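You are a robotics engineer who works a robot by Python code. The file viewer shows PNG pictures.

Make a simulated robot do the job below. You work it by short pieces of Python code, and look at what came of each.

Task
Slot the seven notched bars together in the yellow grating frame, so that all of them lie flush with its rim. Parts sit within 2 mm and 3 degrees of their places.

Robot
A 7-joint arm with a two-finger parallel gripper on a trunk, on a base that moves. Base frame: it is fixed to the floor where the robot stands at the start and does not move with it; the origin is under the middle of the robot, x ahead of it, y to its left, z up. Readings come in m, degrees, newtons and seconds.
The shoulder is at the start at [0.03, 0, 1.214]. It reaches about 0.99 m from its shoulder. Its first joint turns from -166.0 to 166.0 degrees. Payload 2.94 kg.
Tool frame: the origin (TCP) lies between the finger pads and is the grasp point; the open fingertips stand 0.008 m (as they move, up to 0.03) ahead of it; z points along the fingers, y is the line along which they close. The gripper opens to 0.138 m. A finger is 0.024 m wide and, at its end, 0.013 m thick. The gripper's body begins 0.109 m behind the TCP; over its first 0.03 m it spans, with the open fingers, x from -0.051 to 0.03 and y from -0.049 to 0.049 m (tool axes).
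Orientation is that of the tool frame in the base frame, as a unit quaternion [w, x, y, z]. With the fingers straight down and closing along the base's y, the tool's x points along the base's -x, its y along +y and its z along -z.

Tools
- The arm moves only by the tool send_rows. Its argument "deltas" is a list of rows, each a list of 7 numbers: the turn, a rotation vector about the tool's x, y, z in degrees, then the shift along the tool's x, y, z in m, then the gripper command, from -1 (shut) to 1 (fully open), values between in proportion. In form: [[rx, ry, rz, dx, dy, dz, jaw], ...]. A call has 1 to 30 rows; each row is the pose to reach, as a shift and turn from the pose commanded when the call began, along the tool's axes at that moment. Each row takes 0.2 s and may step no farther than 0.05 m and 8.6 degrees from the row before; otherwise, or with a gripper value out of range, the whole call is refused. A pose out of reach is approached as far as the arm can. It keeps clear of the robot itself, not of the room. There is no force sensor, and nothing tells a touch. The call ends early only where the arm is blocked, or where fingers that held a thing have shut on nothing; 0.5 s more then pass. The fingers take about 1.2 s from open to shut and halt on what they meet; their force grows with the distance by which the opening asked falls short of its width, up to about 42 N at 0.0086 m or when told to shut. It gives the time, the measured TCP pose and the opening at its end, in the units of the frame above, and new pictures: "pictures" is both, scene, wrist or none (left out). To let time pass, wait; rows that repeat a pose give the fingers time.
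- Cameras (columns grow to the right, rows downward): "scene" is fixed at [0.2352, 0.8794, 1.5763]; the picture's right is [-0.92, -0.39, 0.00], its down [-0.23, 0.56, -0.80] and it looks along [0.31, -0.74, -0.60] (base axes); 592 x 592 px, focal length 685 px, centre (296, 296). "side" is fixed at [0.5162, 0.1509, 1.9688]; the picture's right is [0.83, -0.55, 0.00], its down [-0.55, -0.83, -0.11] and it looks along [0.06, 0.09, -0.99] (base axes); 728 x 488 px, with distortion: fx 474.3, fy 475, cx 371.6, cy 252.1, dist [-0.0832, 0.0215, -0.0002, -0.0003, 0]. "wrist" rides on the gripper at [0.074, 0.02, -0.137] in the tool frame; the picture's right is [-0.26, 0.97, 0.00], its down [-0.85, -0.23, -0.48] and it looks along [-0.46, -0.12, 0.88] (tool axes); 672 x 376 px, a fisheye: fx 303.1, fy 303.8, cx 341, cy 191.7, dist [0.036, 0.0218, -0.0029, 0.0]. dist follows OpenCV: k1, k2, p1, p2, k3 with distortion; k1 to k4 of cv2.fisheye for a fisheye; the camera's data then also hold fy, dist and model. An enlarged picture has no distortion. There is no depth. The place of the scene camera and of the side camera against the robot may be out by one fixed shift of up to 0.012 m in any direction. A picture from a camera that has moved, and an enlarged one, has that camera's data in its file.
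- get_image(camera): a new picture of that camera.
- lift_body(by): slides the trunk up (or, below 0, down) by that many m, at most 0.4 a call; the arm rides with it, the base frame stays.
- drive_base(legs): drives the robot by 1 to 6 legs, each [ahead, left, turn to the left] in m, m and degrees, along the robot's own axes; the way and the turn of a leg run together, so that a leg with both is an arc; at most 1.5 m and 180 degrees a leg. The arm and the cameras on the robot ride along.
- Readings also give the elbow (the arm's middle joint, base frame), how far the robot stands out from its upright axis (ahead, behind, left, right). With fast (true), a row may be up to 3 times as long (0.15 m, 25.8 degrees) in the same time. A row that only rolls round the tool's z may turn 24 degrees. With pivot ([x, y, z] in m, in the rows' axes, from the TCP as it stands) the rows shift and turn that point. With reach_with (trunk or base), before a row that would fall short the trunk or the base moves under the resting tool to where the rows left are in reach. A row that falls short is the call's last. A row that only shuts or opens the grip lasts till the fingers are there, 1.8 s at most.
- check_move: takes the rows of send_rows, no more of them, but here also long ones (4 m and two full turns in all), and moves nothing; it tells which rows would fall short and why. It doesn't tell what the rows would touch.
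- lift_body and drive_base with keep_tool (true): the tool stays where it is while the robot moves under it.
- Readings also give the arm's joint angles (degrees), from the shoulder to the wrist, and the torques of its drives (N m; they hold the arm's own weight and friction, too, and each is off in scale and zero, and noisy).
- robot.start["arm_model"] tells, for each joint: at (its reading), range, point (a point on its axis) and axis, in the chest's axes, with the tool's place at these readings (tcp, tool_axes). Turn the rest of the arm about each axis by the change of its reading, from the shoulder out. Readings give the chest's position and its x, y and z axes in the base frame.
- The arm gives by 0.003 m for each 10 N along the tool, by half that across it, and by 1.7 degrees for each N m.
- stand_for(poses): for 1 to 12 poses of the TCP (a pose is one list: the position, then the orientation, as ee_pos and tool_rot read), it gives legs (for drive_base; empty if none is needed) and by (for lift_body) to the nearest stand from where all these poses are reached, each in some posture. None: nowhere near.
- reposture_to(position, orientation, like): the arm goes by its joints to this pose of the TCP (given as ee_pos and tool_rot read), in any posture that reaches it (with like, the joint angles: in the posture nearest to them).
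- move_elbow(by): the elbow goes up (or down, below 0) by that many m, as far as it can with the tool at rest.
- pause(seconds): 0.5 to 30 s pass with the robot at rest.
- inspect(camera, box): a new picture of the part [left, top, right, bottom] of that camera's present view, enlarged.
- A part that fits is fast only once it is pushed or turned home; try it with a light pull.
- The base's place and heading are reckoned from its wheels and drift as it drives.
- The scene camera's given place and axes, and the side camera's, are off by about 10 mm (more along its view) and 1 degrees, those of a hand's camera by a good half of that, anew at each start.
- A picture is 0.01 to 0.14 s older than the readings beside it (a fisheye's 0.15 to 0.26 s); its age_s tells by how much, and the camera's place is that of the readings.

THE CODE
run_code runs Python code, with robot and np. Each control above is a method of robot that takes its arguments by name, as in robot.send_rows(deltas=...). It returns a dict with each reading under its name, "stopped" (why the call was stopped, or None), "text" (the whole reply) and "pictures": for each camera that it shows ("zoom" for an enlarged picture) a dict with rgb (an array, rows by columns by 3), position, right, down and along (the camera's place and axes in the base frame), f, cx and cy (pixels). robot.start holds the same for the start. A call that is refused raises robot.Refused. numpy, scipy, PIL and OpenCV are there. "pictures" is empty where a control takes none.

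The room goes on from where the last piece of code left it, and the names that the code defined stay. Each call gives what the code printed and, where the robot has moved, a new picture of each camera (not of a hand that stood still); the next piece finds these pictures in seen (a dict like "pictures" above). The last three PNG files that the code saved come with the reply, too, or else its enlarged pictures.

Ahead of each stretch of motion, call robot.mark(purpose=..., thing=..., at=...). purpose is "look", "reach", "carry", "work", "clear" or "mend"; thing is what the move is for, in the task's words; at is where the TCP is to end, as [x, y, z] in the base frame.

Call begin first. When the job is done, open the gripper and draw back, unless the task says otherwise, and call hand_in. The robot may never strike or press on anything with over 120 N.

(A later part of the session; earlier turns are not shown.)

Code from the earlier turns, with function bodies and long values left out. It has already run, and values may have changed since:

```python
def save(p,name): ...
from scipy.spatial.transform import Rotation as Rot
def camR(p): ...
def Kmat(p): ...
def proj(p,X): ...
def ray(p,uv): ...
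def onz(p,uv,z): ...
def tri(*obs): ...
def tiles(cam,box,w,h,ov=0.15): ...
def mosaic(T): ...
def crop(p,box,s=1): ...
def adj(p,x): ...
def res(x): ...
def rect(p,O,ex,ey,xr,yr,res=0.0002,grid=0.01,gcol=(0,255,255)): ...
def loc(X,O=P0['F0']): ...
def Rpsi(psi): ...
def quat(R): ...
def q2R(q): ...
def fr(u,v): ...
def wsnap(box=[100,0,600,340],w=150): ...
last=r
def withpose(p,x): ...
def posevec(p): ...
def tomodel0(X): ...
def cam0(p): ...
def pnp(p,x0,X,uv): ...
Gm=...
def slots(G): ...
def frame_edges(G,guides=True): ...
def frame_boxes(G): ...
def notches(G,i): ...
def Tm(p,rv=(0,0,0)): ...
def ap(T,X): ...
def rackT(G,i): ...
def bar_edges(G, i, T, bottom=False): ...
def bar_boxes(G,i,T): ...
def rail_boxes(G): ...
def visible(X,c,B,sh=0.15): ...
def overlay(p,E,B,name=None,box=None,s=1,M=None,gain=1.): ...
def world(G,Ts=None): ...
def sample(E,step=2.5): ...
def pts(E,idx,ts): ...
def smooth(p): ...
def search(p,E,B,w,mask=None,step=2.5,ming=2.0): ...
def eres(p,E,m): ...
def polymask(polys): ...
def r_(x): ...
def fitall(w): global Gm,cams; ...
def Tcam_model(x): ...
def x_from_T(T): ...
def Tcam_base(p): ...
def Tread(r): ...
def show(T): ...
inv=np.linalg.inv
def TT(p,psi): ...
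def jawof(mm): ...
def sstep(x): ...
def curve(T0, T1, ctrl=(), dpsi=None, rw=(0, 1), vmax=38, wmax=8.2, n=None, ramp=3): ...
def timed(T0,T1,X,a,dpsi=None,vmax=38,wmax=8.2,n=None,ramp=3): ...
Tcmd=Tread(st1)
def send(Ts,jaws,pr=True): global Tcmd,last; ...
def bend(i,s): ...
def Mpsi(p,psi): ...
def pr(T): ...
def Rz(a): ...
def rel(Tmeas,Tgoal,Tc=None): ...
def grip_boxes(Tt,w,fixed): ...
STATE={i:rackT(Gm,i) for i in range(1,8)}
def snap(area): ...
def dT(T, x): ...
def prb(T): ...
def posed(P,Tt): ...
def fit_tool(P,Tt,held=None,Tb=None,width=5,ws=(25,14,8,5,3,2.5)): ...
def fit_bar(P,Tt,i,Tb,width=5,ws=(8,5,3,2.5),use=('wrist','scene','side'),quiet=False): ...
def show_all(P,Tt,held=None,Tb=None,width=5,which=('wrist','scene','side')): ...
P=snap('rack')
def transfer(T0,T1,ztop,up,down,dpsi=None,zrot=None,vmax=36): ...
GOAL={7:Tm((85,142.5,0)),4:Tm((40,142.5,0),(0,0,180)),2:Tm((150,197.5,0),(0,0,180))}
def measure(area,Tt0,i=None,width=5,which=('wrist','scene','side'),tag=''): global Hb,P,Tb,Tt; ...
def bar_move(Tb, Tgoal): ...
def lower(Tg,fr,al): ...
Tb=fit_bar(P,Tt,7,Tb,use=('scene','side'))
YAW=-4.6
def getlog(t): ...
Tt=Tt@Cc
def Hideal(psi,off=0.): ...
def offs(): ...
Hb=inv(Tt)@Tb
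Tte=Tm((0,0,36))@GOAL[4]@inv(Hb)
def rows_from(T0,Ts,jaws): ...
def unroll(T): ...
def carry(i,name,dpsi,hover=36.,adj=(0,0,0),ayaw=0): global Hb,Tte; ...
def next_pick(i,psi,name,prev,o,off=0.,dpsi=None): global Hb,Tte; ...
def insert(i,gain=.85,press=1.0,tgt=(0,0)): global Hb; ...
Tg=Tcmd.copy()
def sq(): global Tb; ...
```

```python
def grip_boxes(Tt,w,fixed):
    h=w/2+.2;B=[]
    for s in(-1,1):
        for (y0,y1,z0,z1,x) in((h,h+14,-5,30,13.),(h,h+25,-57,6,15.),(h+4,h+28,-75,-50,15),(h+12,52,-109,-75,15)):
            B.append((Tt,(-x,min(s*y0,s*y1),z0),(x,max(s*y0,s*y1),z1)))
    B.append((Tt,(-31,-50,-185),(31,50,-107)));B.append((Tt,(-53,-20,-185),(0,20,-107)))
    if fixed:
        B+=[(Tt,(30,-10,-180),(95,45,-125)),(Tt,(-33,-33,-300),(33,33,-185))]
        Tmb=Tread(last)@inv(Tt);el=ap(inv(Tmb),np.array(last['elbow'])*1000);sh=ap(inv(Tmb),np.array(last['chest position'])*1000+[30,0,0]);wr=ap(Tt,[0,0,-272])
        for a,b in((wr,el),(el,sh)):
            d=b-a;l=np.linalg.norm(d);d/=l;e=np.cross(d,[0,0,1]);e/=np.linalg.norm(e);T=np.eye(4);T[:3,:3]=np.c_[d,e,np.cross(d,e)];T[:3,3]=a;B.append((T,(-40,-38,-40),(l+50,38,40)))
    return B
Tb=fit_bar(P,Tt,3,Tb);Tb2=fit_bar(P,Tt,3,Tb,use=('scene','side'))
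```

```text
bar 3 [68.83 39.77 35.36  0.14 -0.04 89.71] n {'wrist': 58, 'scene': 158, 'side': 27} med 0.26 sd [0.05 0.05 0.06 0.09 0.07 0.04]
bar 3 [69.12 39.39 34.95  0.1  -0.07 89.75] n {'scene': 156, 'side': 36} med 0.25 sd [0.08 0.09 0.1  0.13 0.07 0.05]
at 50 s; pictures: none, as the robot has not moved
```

```python
insert(3,gain=.8,tgt=(0,.3))
measure('frame',GOAL[3]@inv(Hb),3,which=['scene'],tag='s3');Tb2=fit_bar(P,Tt,3,Tb,use=('scene','side'))
```

```text
time: 52.5
ee_pos: [0.5988, 0.3301, 1.0074]
tool_rot: [0.0, 0.038, 0.999, -0.001]
width: 0.0047
joint angles: [-6.2, 30.0, 4.6, 106.5, -3.4, 43.7, 17.1]
joint torques: [0.27, -15.91, 0.75, -7.4, -0.04, 0.08, 0.02]
elbow: [0.3369, 0.2717, 1.512]
joints allow a turn about the tool's z of: [210.0, -230.0]
trunk travel left (down, up): [-0.434, 0.019]
robot x, y, heading: [0.1007, 0.2463, 0.3]
stands out: [0.55, 0.283, 0.283, 0.283]
chest position: [0.0995, 0.2473, 1.2146]
chest axes: [[1.0, 0.0035, 0.0], [-0.0035, 1.0, 0.0], [0.0, 0.0, 1.0]]
read-cmd [-0.01  0.32  0.38] [-0.07 -0.03 -0.09]
tool [63.75 40.05 13.44 -0.02  0.18  0.28] n 741 med 0.41
bar 3 [66.95 40.05  0.4   0.2  -0.21 90.31] n {'wrist': 50, 'scene': 75, 'side': 25} med 0.24 sd [0.11 0.06 0.09 0.1  0.12 0.08]
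pred from hand [67.4  39.95  0.76  0.14  0.07 90.08]
expected [63.84 40.13 12.68 -0.16  0.11  0.2 ]
bar 3 [67.02 40.02  0.35  0.1  -0.1  90.24] n {'scene': 75, 'side': 25} med 0.22 sd [0.13 0.12 0.13 0.24 0.17 0.12]
at 53 s; pictures: scene, wrist, side, scene.png
```

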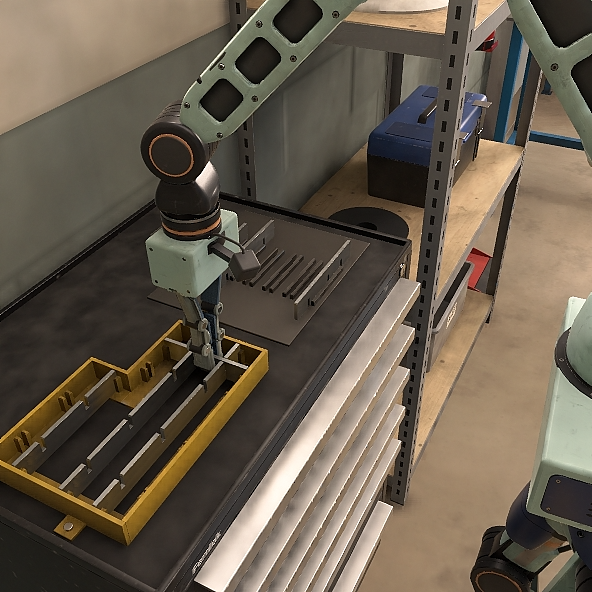

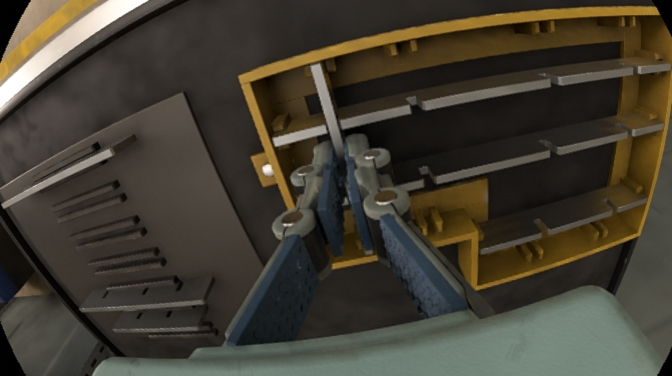

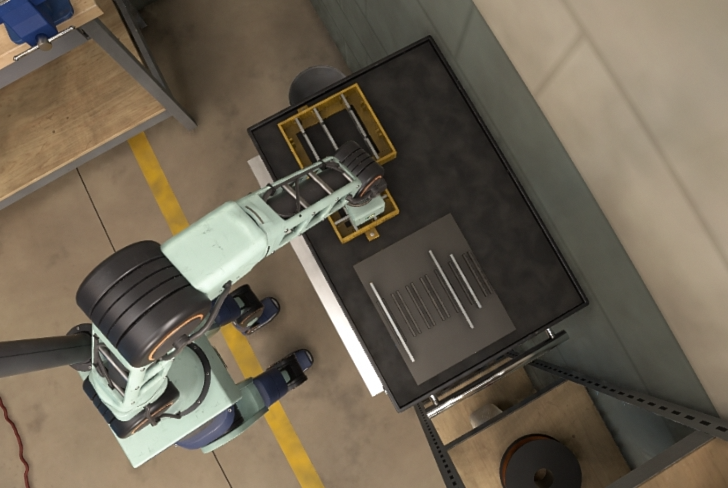

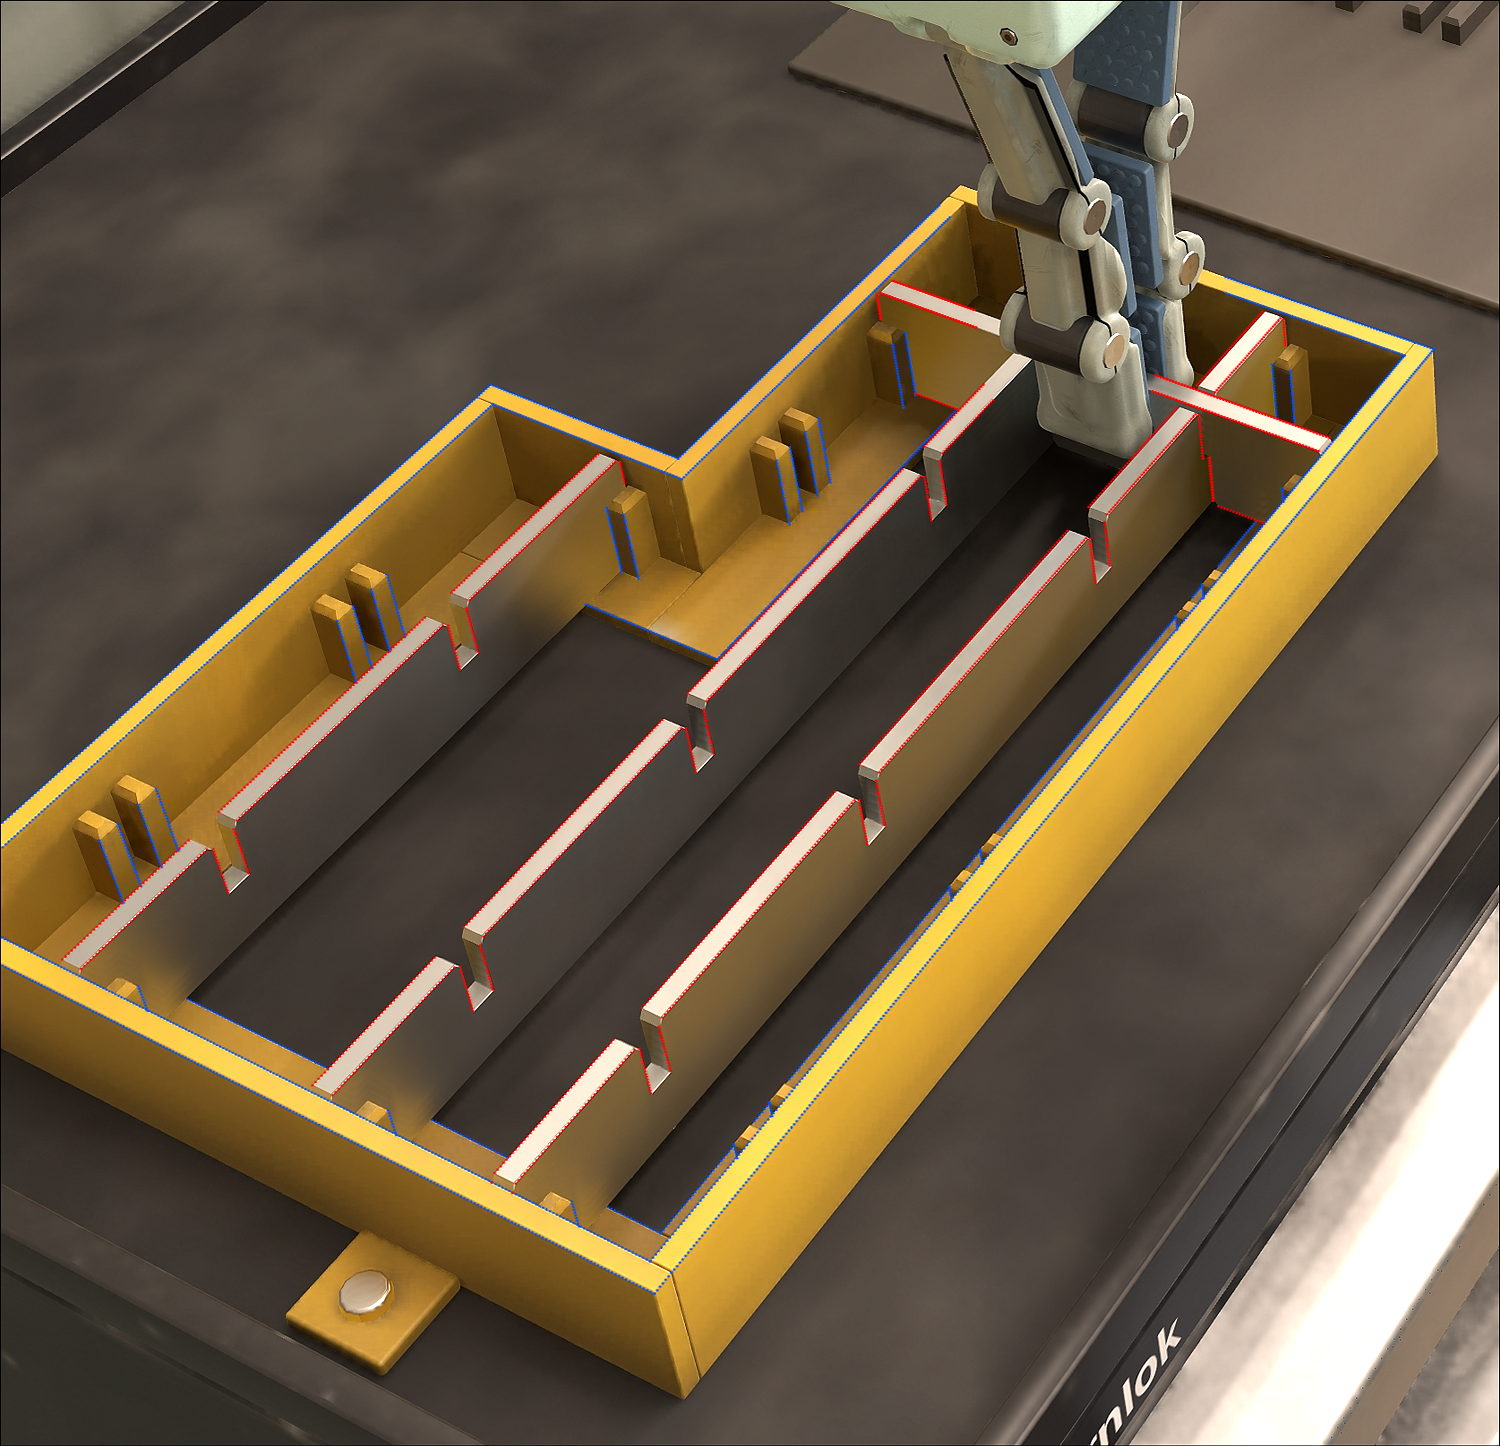

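```python
STATE[3]=Tb;offs()
next_pick(6,90,'second short cross bar','short cross bar',[533.0,293.6,993.6],off=-4.5,dpsi=90)
measure('rack',Tte,6,which=['wrist'],tag='g6')
```

```text
pre7 cmd [534.1 295.1 995. ] read [532.7 297.8 993.1] ang [ 0.2  0.  -4.4]
g7 cmd [533.2 294.2 993.4] read [530.7 296.7 994. ] ang [ 0.11  0.11 -4.56]
h7 cmd [531.9 295.1 995.2] read [532.3 296.2 993.3] ang [-0.12  0.02 -4.51]
m7 cmd [533.  294.9 996. ] read [531.8 296.5 993.8] ang [ 0.01 -0.1  -4.57]
s7 cmd [532.7 294.6 992.8] read [531.3 295.5 992.4] ang [ 0.04 -0.12 -4.62]
g4 cmd [532.3 295.1 993.4] read [531.2 296.3 993.3] ang [-0.03  0.09 -4.58]
h4 cmd [532.8 293.  993.7] read [532.5 295.  992.9] ang [-0.06 -0.62 -4.48]
s4 cmd [532.3 294.1 992.7] read [531.8 295.3 991.6] ang [ 0.02 -0.34 -4.49]
g2 cmd [532.3 293.8 994.7] read [532.3 296.4 993.2] ang [ 0.09 -0.29 -4.56]
h2 cmd [532.9 294.4 995.5] read [532.2 297.4 993.7] ang [ 0.08  0.12 -4.9 ]
s2 cmd [532.7 294.9 994.2] read [531.8 295.9 993.6] ang [-0.18 -0.05 -4.45]
g3 cmd [533.1 295.2 994.2] read [532.8 297.1 994.7] ang [-0.11  0.03 -4.5 ]
h3 cmd [531.7 294.7 995.3] read [531.8 296.3 993.6] ang [ 0.02 -0.07 -4.41]
s3 cmd [532.1 295.  993.6] read [532.  295.3 994. ] ang [-0.03 -0.14 -4.55]
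grasp [ 699.76   85.05 1007.6     0.      0.     85.43]
16
time: 57.6
ee_pos: [0.6988, 0.0861, 1.0066]
tool_rot: [-0.001, -0.678, 0.735, -0.001]
width: 0.005
joint angles: [27.8, 46.8, 19.1, 78.1, -16.6, 57.9, -90.8]
joint torques: [0.05, -19.71, 2.87, -8.14, -0.05, -0.03, 0.09]
elbow: [0.3884, 0.125, 1.437]
joints allow a turn about the tool's z of: [300.0, -100.0]
trunk travel left (down, up): [-0.434, 0.019]
robot x, y, heading: [0.1007, 0.2463, 0.3]
stands out: [0.648, 0.283, 0.283, 0.283]
chest position: [0.0996, 0.2473, 1.2146]
chest axes: [[1.0, 0.0035, 0.0], [-0.0035, 1.0, 0.0], [0.0, 0.0, 1.0]]
read-cmd [-0.96  1.05 -1.  ] [-0.16  0.01 -0.05]
tool [ 183.39 -195.32   13.77   -0.29   -0.24   90.11] n 153 med 0.28
bar 6 [ 183.55 -190.37   -0.09   -0.01    0.16    0.15] n {'wrist': 41, 'scene': 94, 'side': 23} med 0.24 sd [0.05 0.13 0.17 0.22 0.13 0.05]
pred from hand [ 183.44 -190.89   -0.26   -0.29   -0.24    0.11]
expected [ 182.95 -194.5    14.      0.      0.     90.  ]
at 58 s; pictures: scene, wrist, side, wrist.png
```

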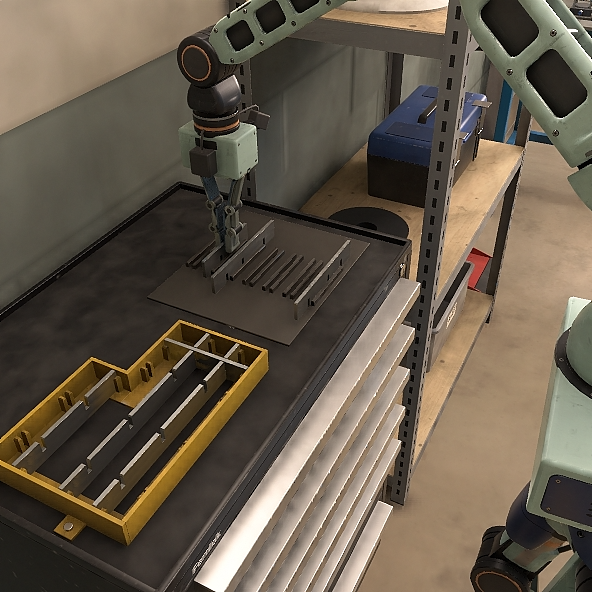

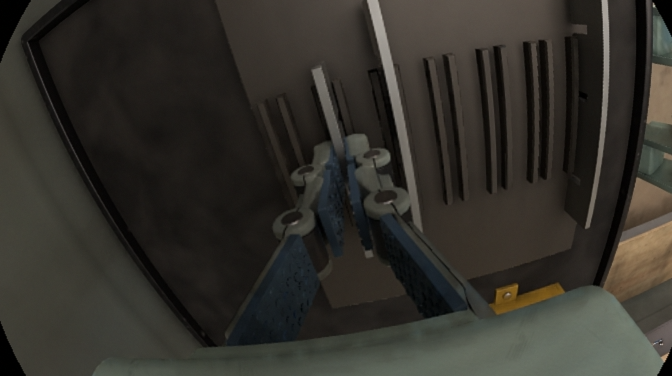

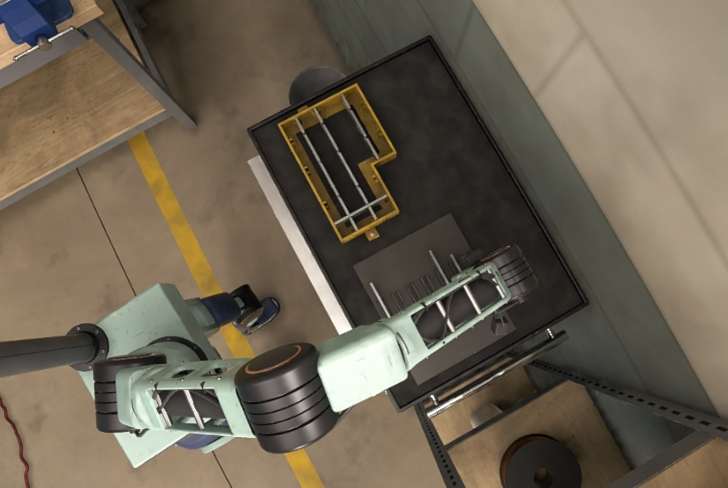

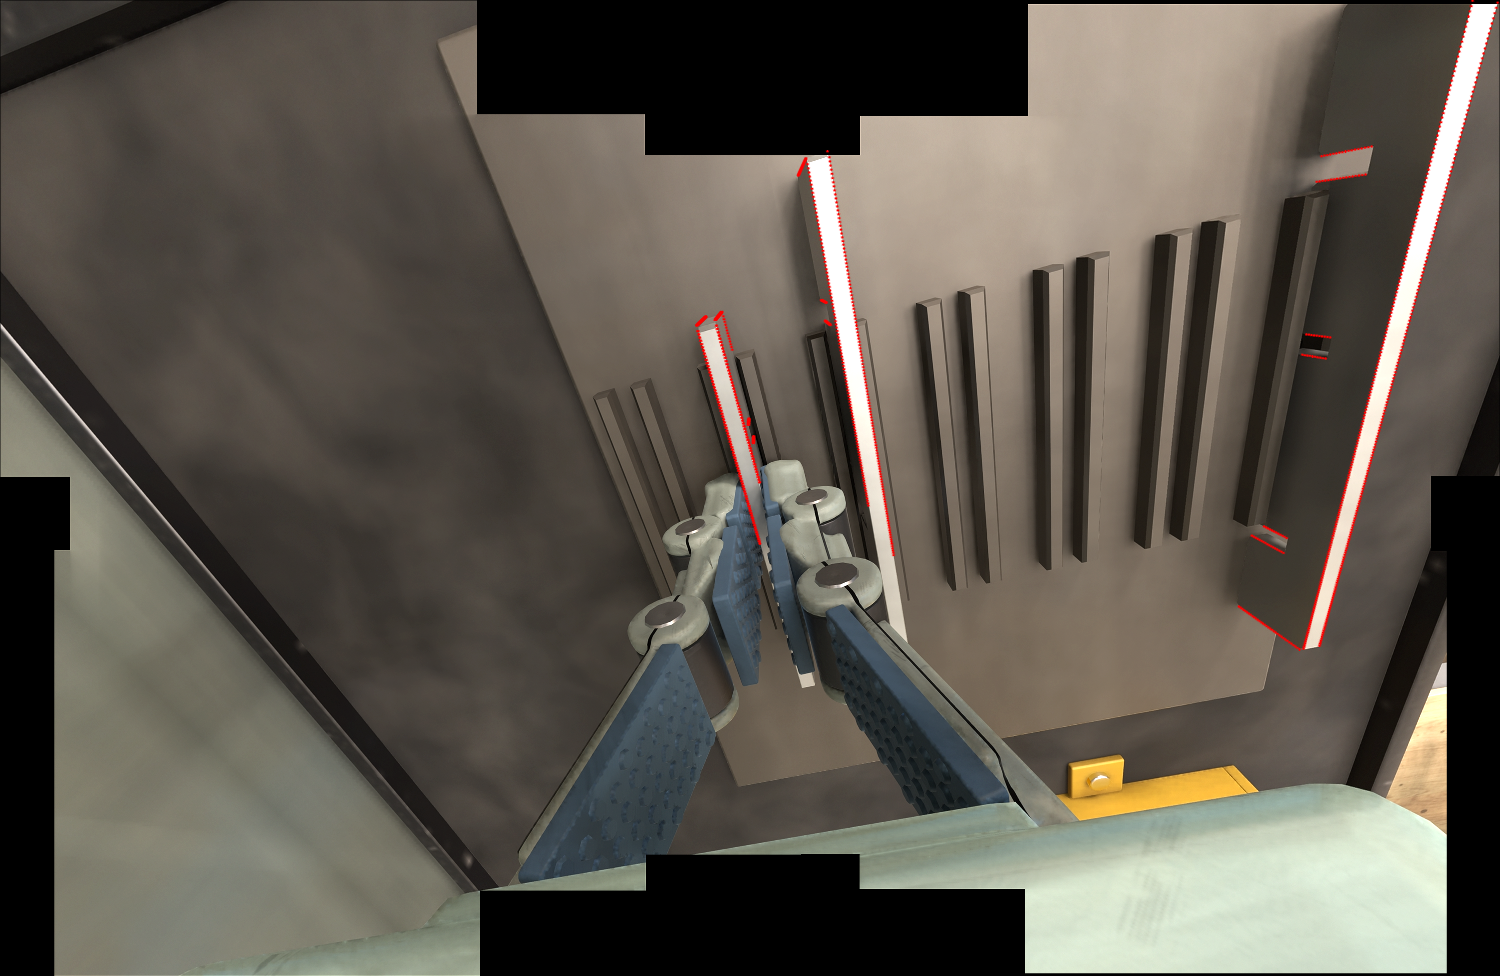

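```python
def adjfor(o): # model shift so that the command uses offset o
    return np.r_[(Rz(-YAW)@(np.r_[o,0]-(Tcmd[:3,3]-Rz(YAW)@Tt[:3,3])))[:2],0]
sq();carry(6,'second short cross bar',-90,adj=adjfor([532.1,295.1]))
measure('frame',Tte,6,which=['wrist','scene'],tag='h6');Tb2=fit_bar(P,Tt,6,Tb,use=('scene','side'))
STATE[6]=Tb
for j in(7,4,2,3): STATE[j]=fit_bar(P,Tt,j,STATE[j],ws=(3,2.5))
```

```text
[ 601.2   374.81 1043.66    0.      0.     -4.68]
16
time: 61.3
ee_pos: [0.6015, 0.3759, 1.0425]
tool_rot: [-0.002, 0.041, 0.999, 0.002]
width: 0.005
joint angles: [-10.5, 28.1, 5.7, 102.4, -3.4, 49.8, 22.7]
joint torques: [-0.35, -16.39, 0.47, -7.96, -0.06, 0.12, 0.09]
elbow: [0.3253, 0.2882, 1.515]
joints allow a turn about the tool's z of: [200.0, -240.0]
trunk travel left (down, up): [-0.434, 0.019]
robot x, y, heading: [0.1008, 0.2463, 0.3]
stands out: [0.553, 0.283, 0.283, 0.283]
chest position: [0.0996, 0.2473, 1.2146]
chest axes: [[1.0, 0.0035, 0.0], [-0.0035, 1.0, 0.0], [0.0, 0.0, 1.0]]
read-cmd [ 0.3   1.09 -1.16] [ 0.24  0.22 -0.02]
tool [62.23 84.81 49.1   0.12  0.31  0.24] n 1048 med 0.26
bar 6 [ 67.91  84.69  36.74   0.02   0.03 -90.16] n {'wrist': 51, 'scene': 157, 'side': 45} med 0.26 sd [0.06 0.06 0.07 0.1  0.08 0.04]
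pred from hand [ 67.17  84.86  35.25   0.12   0.31 -89.76]
expected [62.49 85.   49.83 -0.    0.    0.  ]
bar 6 [ 67.73  84.89  36.98   0.08   0.06 -90.22] n {'scene': 157, 'side': 45} med 0.26 sd [0.06 0.07 0.08 0.12 0.07 0.04]
bar 7 [ 84.76 142.92   0.02  -0.01  -0.49   0.03] n {'wrist': 248, 'scene': 274, 'side': 56} med 0.23 sd [0.03 0.04 0.05 0.04 0.08 0.02]
bar 4 [ 40.17 142.52  -0.03   0.01  -0.26 179.88] n {'wrist': 355, 'scene': 317, 'side': 89} med 0.17 sd [0.02 0.04 0.04 0.03 0.07 0.01]
bar 2 [149.83 197.86   0.01   0.01  -0.61 179.93] n {'wrist': 138, 'scene': 246, 'side': 4} med 0.24 sd [0.06 0.04 0.07 0.08 0.09 0.06]
bar 3 [67.05 40.08  0.24 -0.04 -0.19 90.37] n {'wrist': 74, 'scene': 50, 'side': 135} med 0.24 sd [0.1  0.04 0.08 0.1  0.14 0.05]
at 61 s; pictures: scene, wrist, side, wrist.png, scene.png
```

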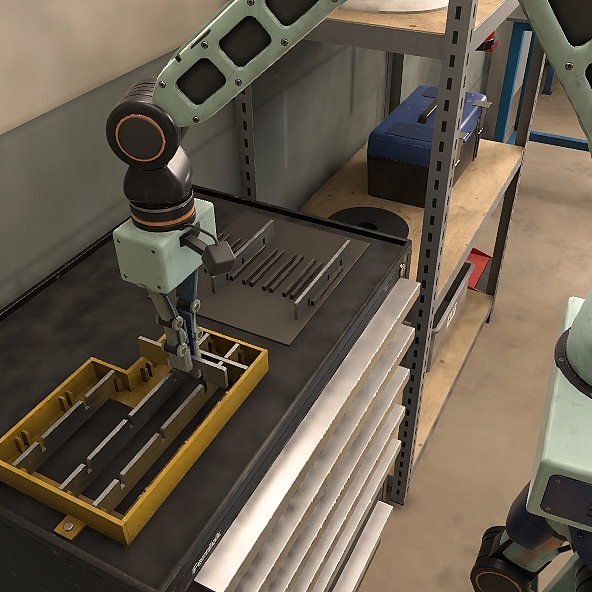

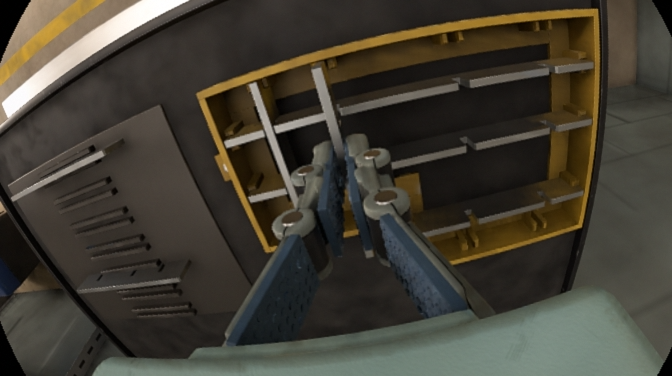

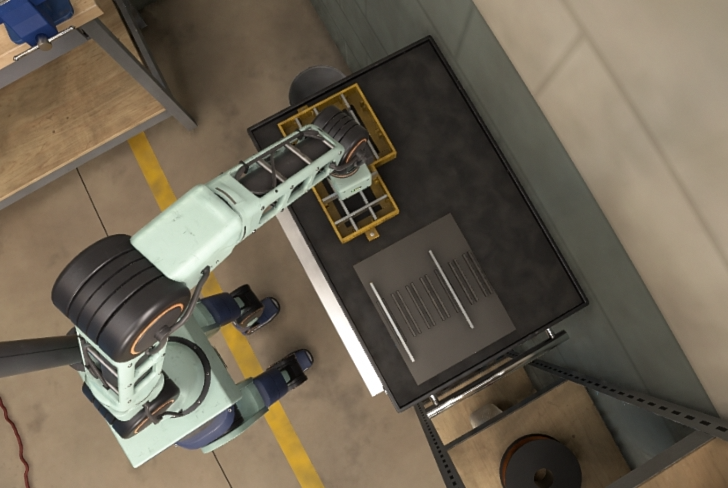

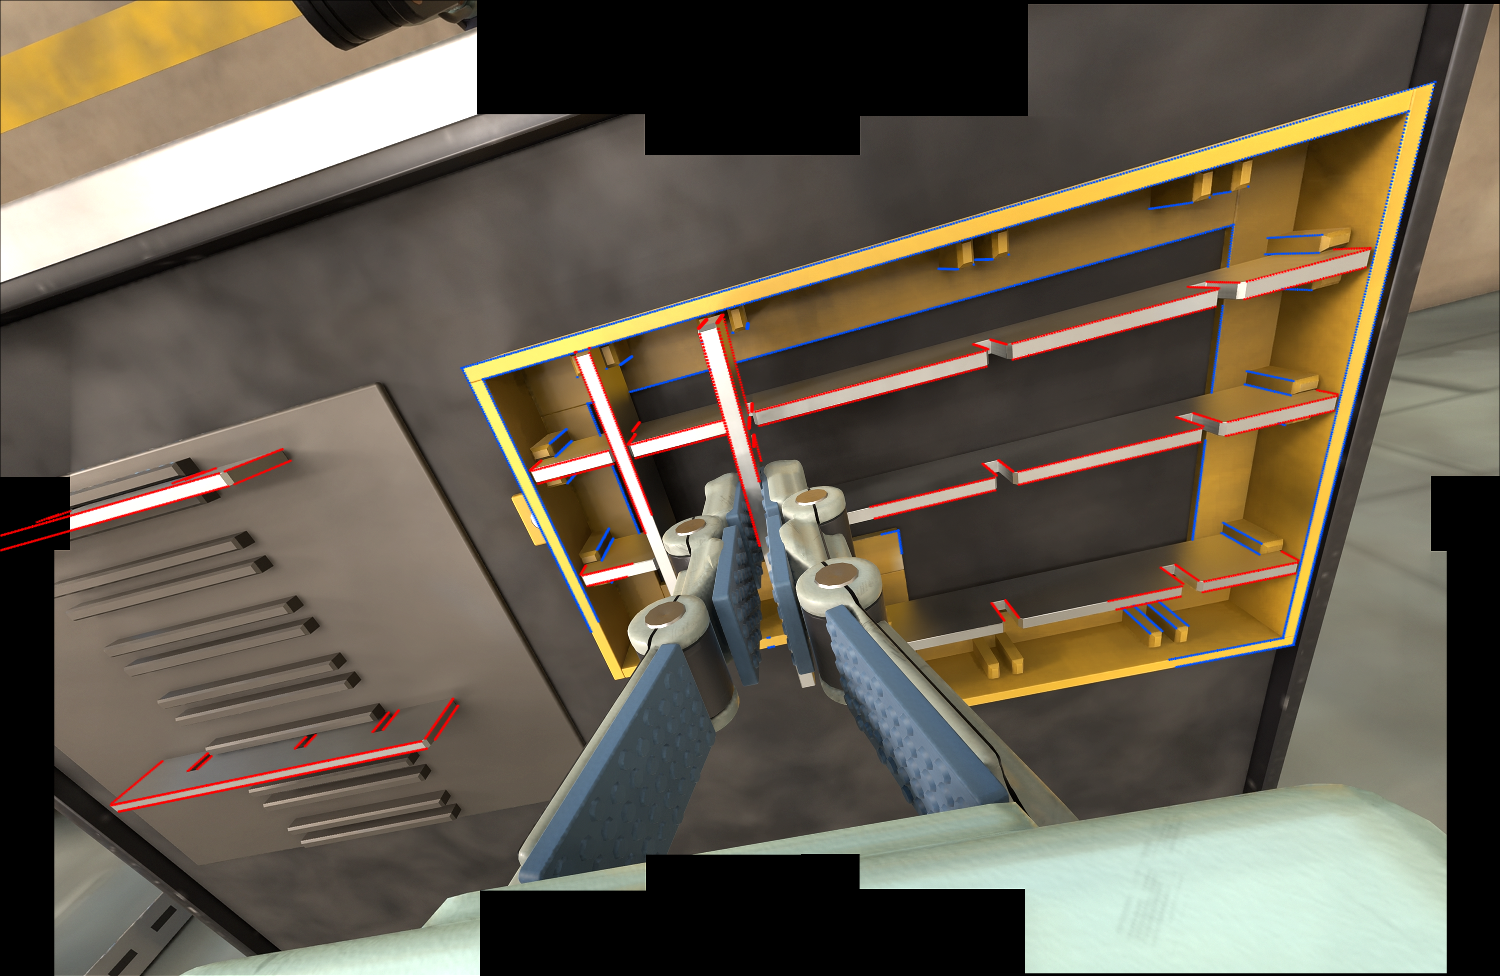

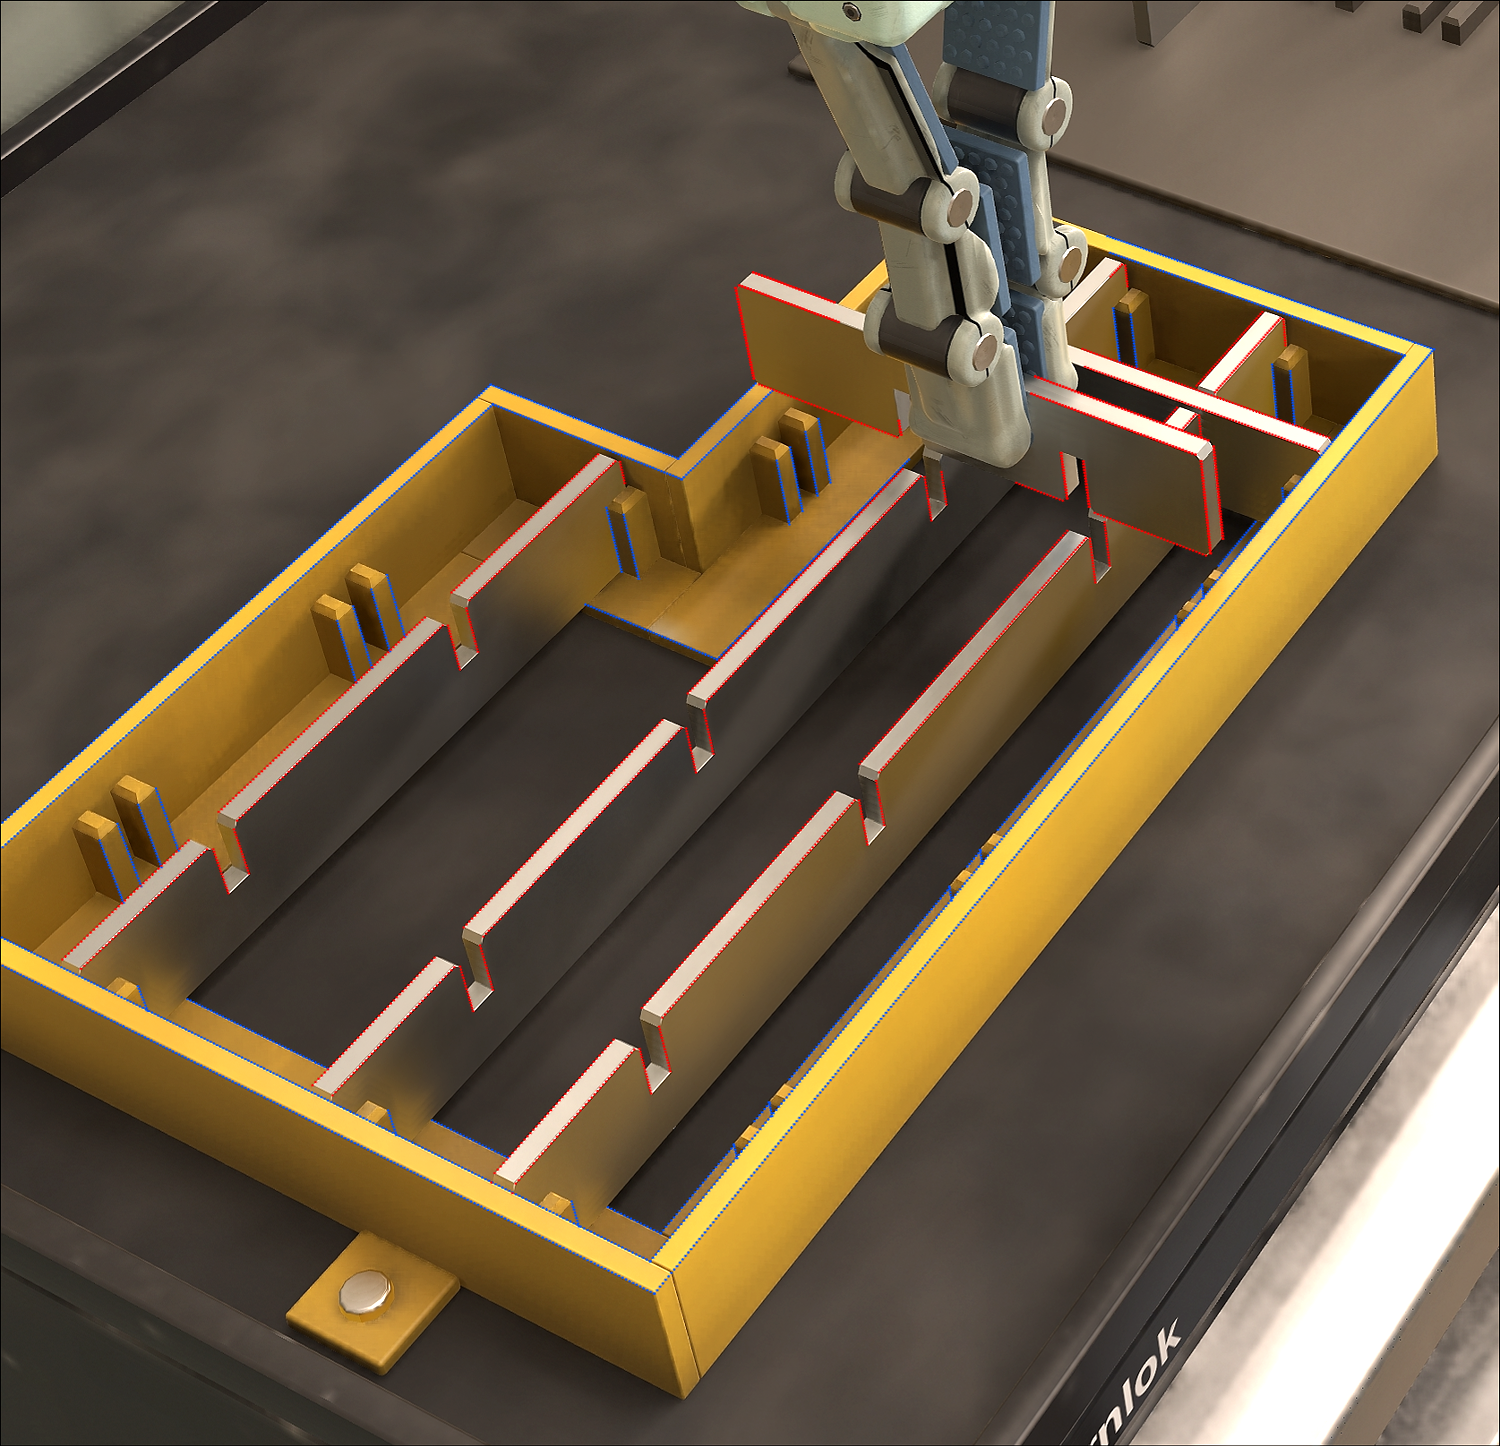

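```python
insert(6,gain=.8,press=1.3,tgt=(-.1,.2))
measure('frame',GOAL[6]@inv(Hb),6,which=['scene'],tag='s6');Tb2=fit_bar(P,Tt,6,Tb,use=('scene','side'))
```

```text
time: 63.2
ee_pos: [0.6003, 0.3756, 1.0054]
tool_rot: [0.001, 0.04, 0.999, 0.0]
width: 0.005
joint angles: [-11.0, 31.4, 5.3, 104.1, -4.0, 44.6, 23.2]
joint torques: [-1.31, -15.23, 2.52, -6.83, 0.49, -0.26, 0.07]
elbow: [0.3443, 0.2931, 1.5009]
joints allow a turn about the tool's z of: [200.0, -240.0]
trunk travel left (down, up): [-0.434, 0.019]
robot x, y, heading: [0.1008, 0.2463, 0.3]
stands out: [0.552, 0.283, 0.283, 0.283]
chest position: [0.0995, 0.247, 1.2147]
chest axes: [[1.0, 0.0034, 0.0], [-0.0034, 1.0, 0.0003], [0.0, -0.0003, 1.0]]
read-cmd [-0.52  0.35 -0.22] [ 0.01 -0.09 -0.03]
tool [61.65 85.37 15.26  0.05  0.03 -0.08] n 965 med 0.25
bar 6 [ 66.99  85.23   0.17   0.23  -0.47 -89.87] n {'wrist': 48, 'scene': 71, 'side': 40} med 0.45 sd [0.11 0.05 0.09 0.11 0.11 0.06]
pred from hand [ 67.39  85.21   2.92  -0.05  -0.25 -90.48]
expected [61.82 85.11 12.36  0.1   0.28  0.4 ]
bar 6 [ 66.89  85.49   0.44  -0.09  -0.33 -89.98] n {'scene': 71, 'side': 40} med 0.24 sd [0.12 0.07 0.09 0.17 0.11 0.07]
at 63 s; pictures: scene, wrist, side, scene.png
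```

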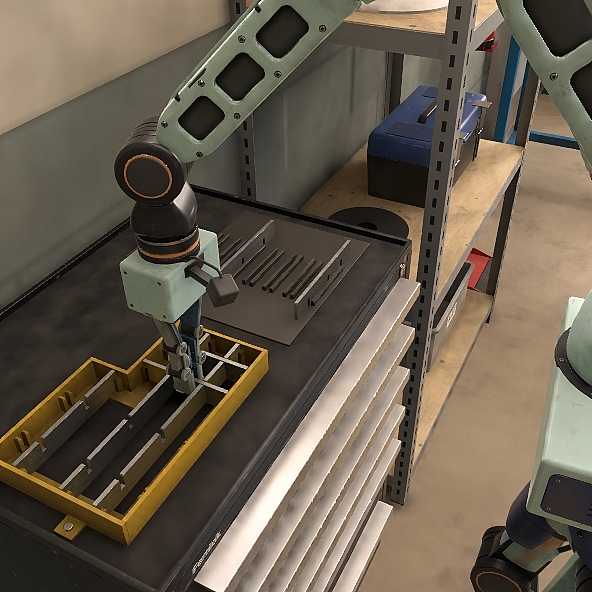

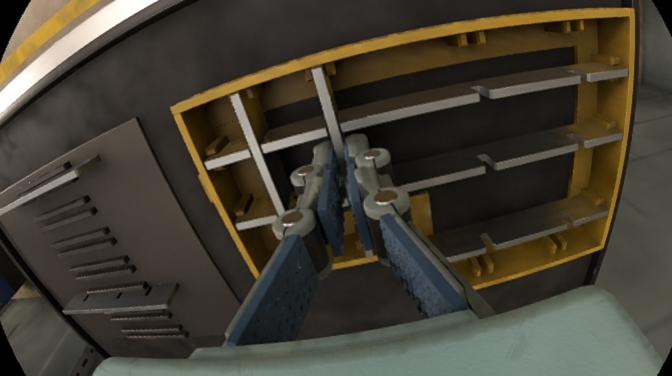

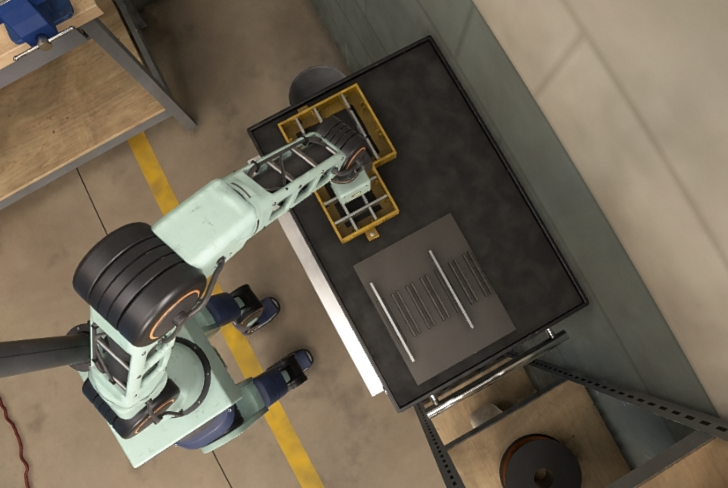

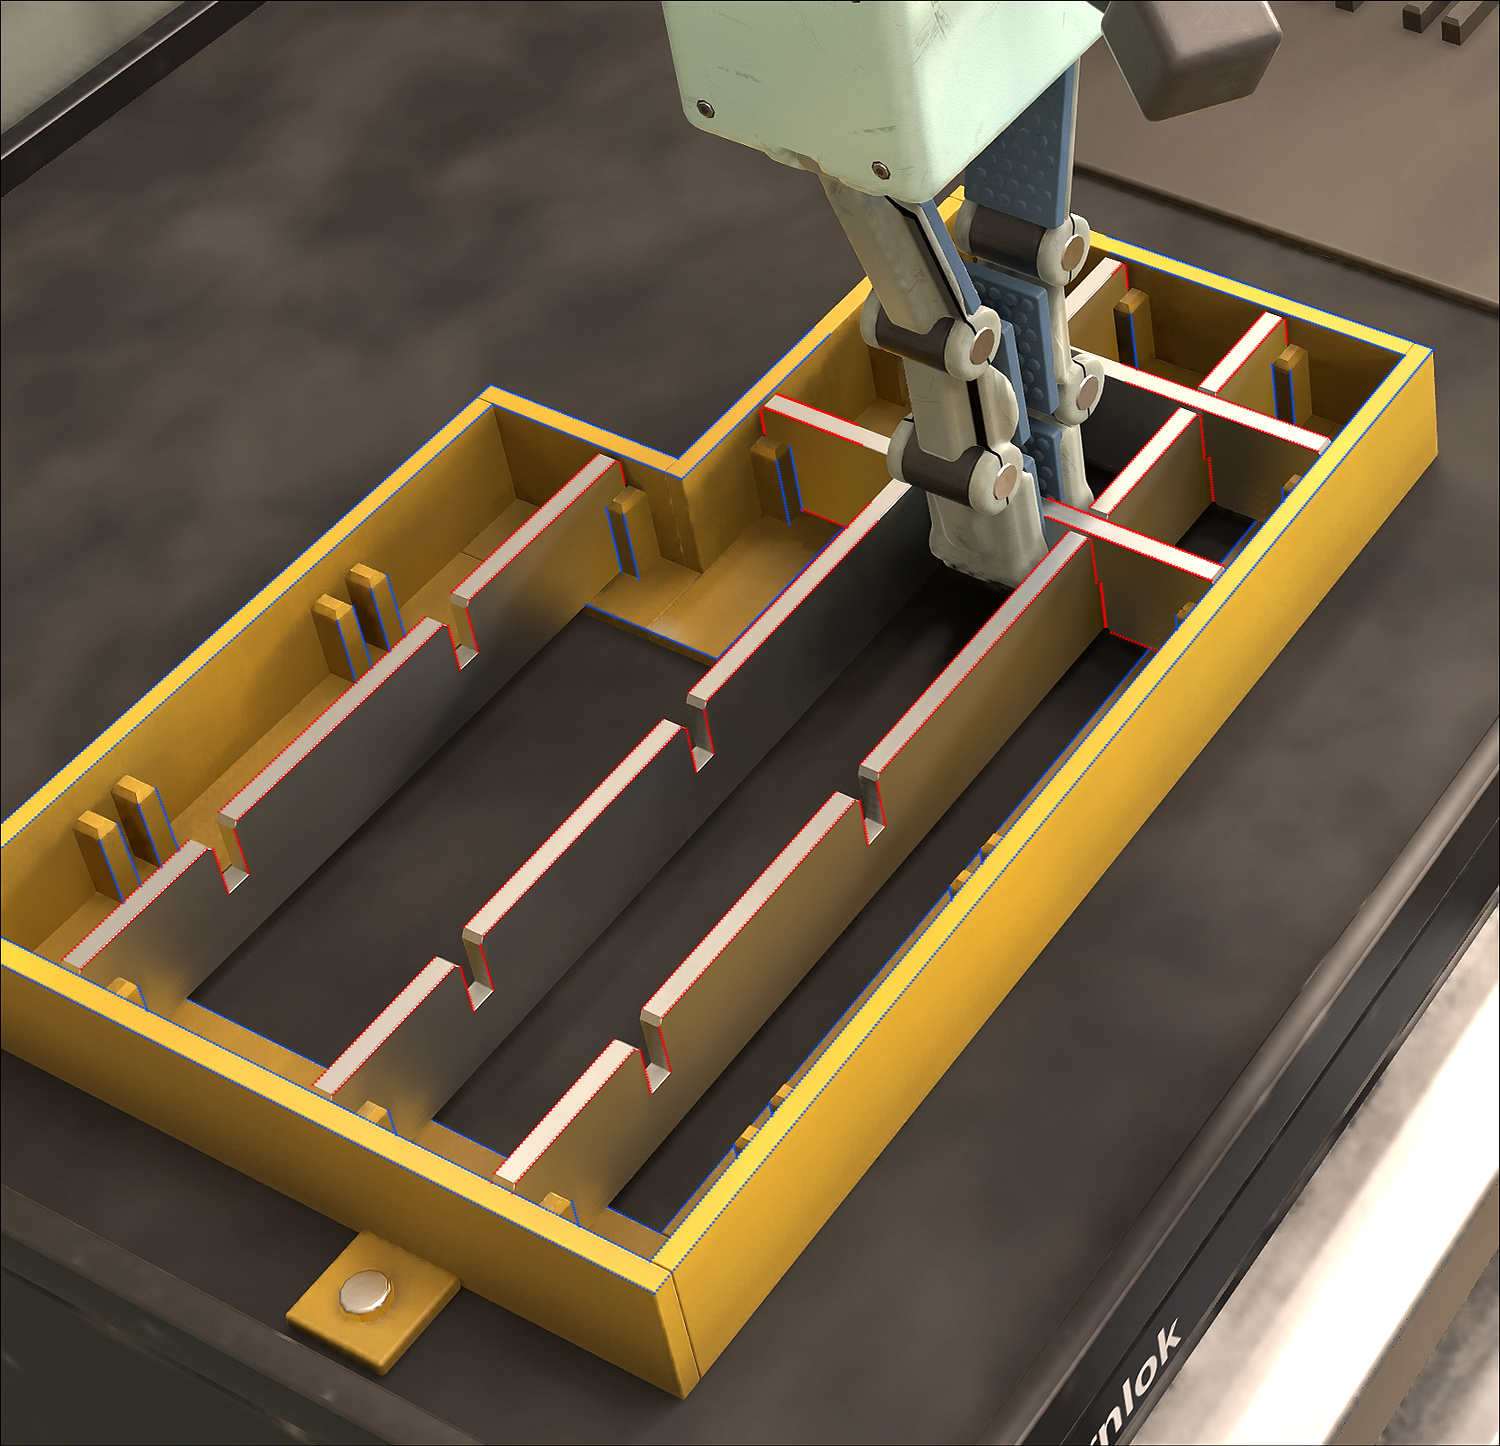

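```python
STATE[6]=Tb
next_pick(5,-90,'long cross bar','second short cross bar',[533.0,294.9,993.6],off=-12,dpsi=-90)
measure('rack',Tte,5,which=['scene'],tag='g5')
```

```text
grasp [ 665.27   81.61 1007.6     0.      0.    -94.57]
16
time: 68.3
ee_pos: [0.6642, 0.084, 1.0061]
tool_rot: [0.0, 0.736, 0.677, -0.001]
width: 0.0047
joint angles: [6.7, 41.5, -15.3, 87.0, 12.4, 53.2, 69.1]
joint torques: [0.13, -19.28, -1.84, -7.43, -0.06, 0.0, 0.08]
elbow: [0.3939, 0.2112, 1.4601]
joints allow a turn about the tool's z of: [130.0, -290.0]
trunk travel left (down, up): [-0.434, 0.019]
robot x, y, heading: [0.1008, 0.2463, 0.3]
stands out: [0.614, 0.283, 0.283, 0.283]
chest position: [0.0996, 0.2473, 1.2143]
chest axes: [[1.0, 0.0035, 0.0], [-0.0035, 1.0, 0.0], [0.0, 0.0, 1.0]]
read-cmd [-1.07  2.39 -1.5 ] [-0.08  0.08 -0.21]
tool [ 149.21 -201.43   11.29    0.07    0.81  -90.41] n 104 med 0.01
bar 5 [ 149.02 -190.32   -0.21    0.     -0.24   -0.09] n {'wrist': 46, 'scene': 155, 'side': 19} med 0.29 sd [0.04 0.09 0.09 0.09 0.11 0.03]
pred from hand [ 149.1  -189.41   -2.7     0.07    0.81   -0.41]
expected [ 148.95 -202.     14.      0.      0.    -90.  ]
at 68 s; pictures: scene, wrist, side, scene.png
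```

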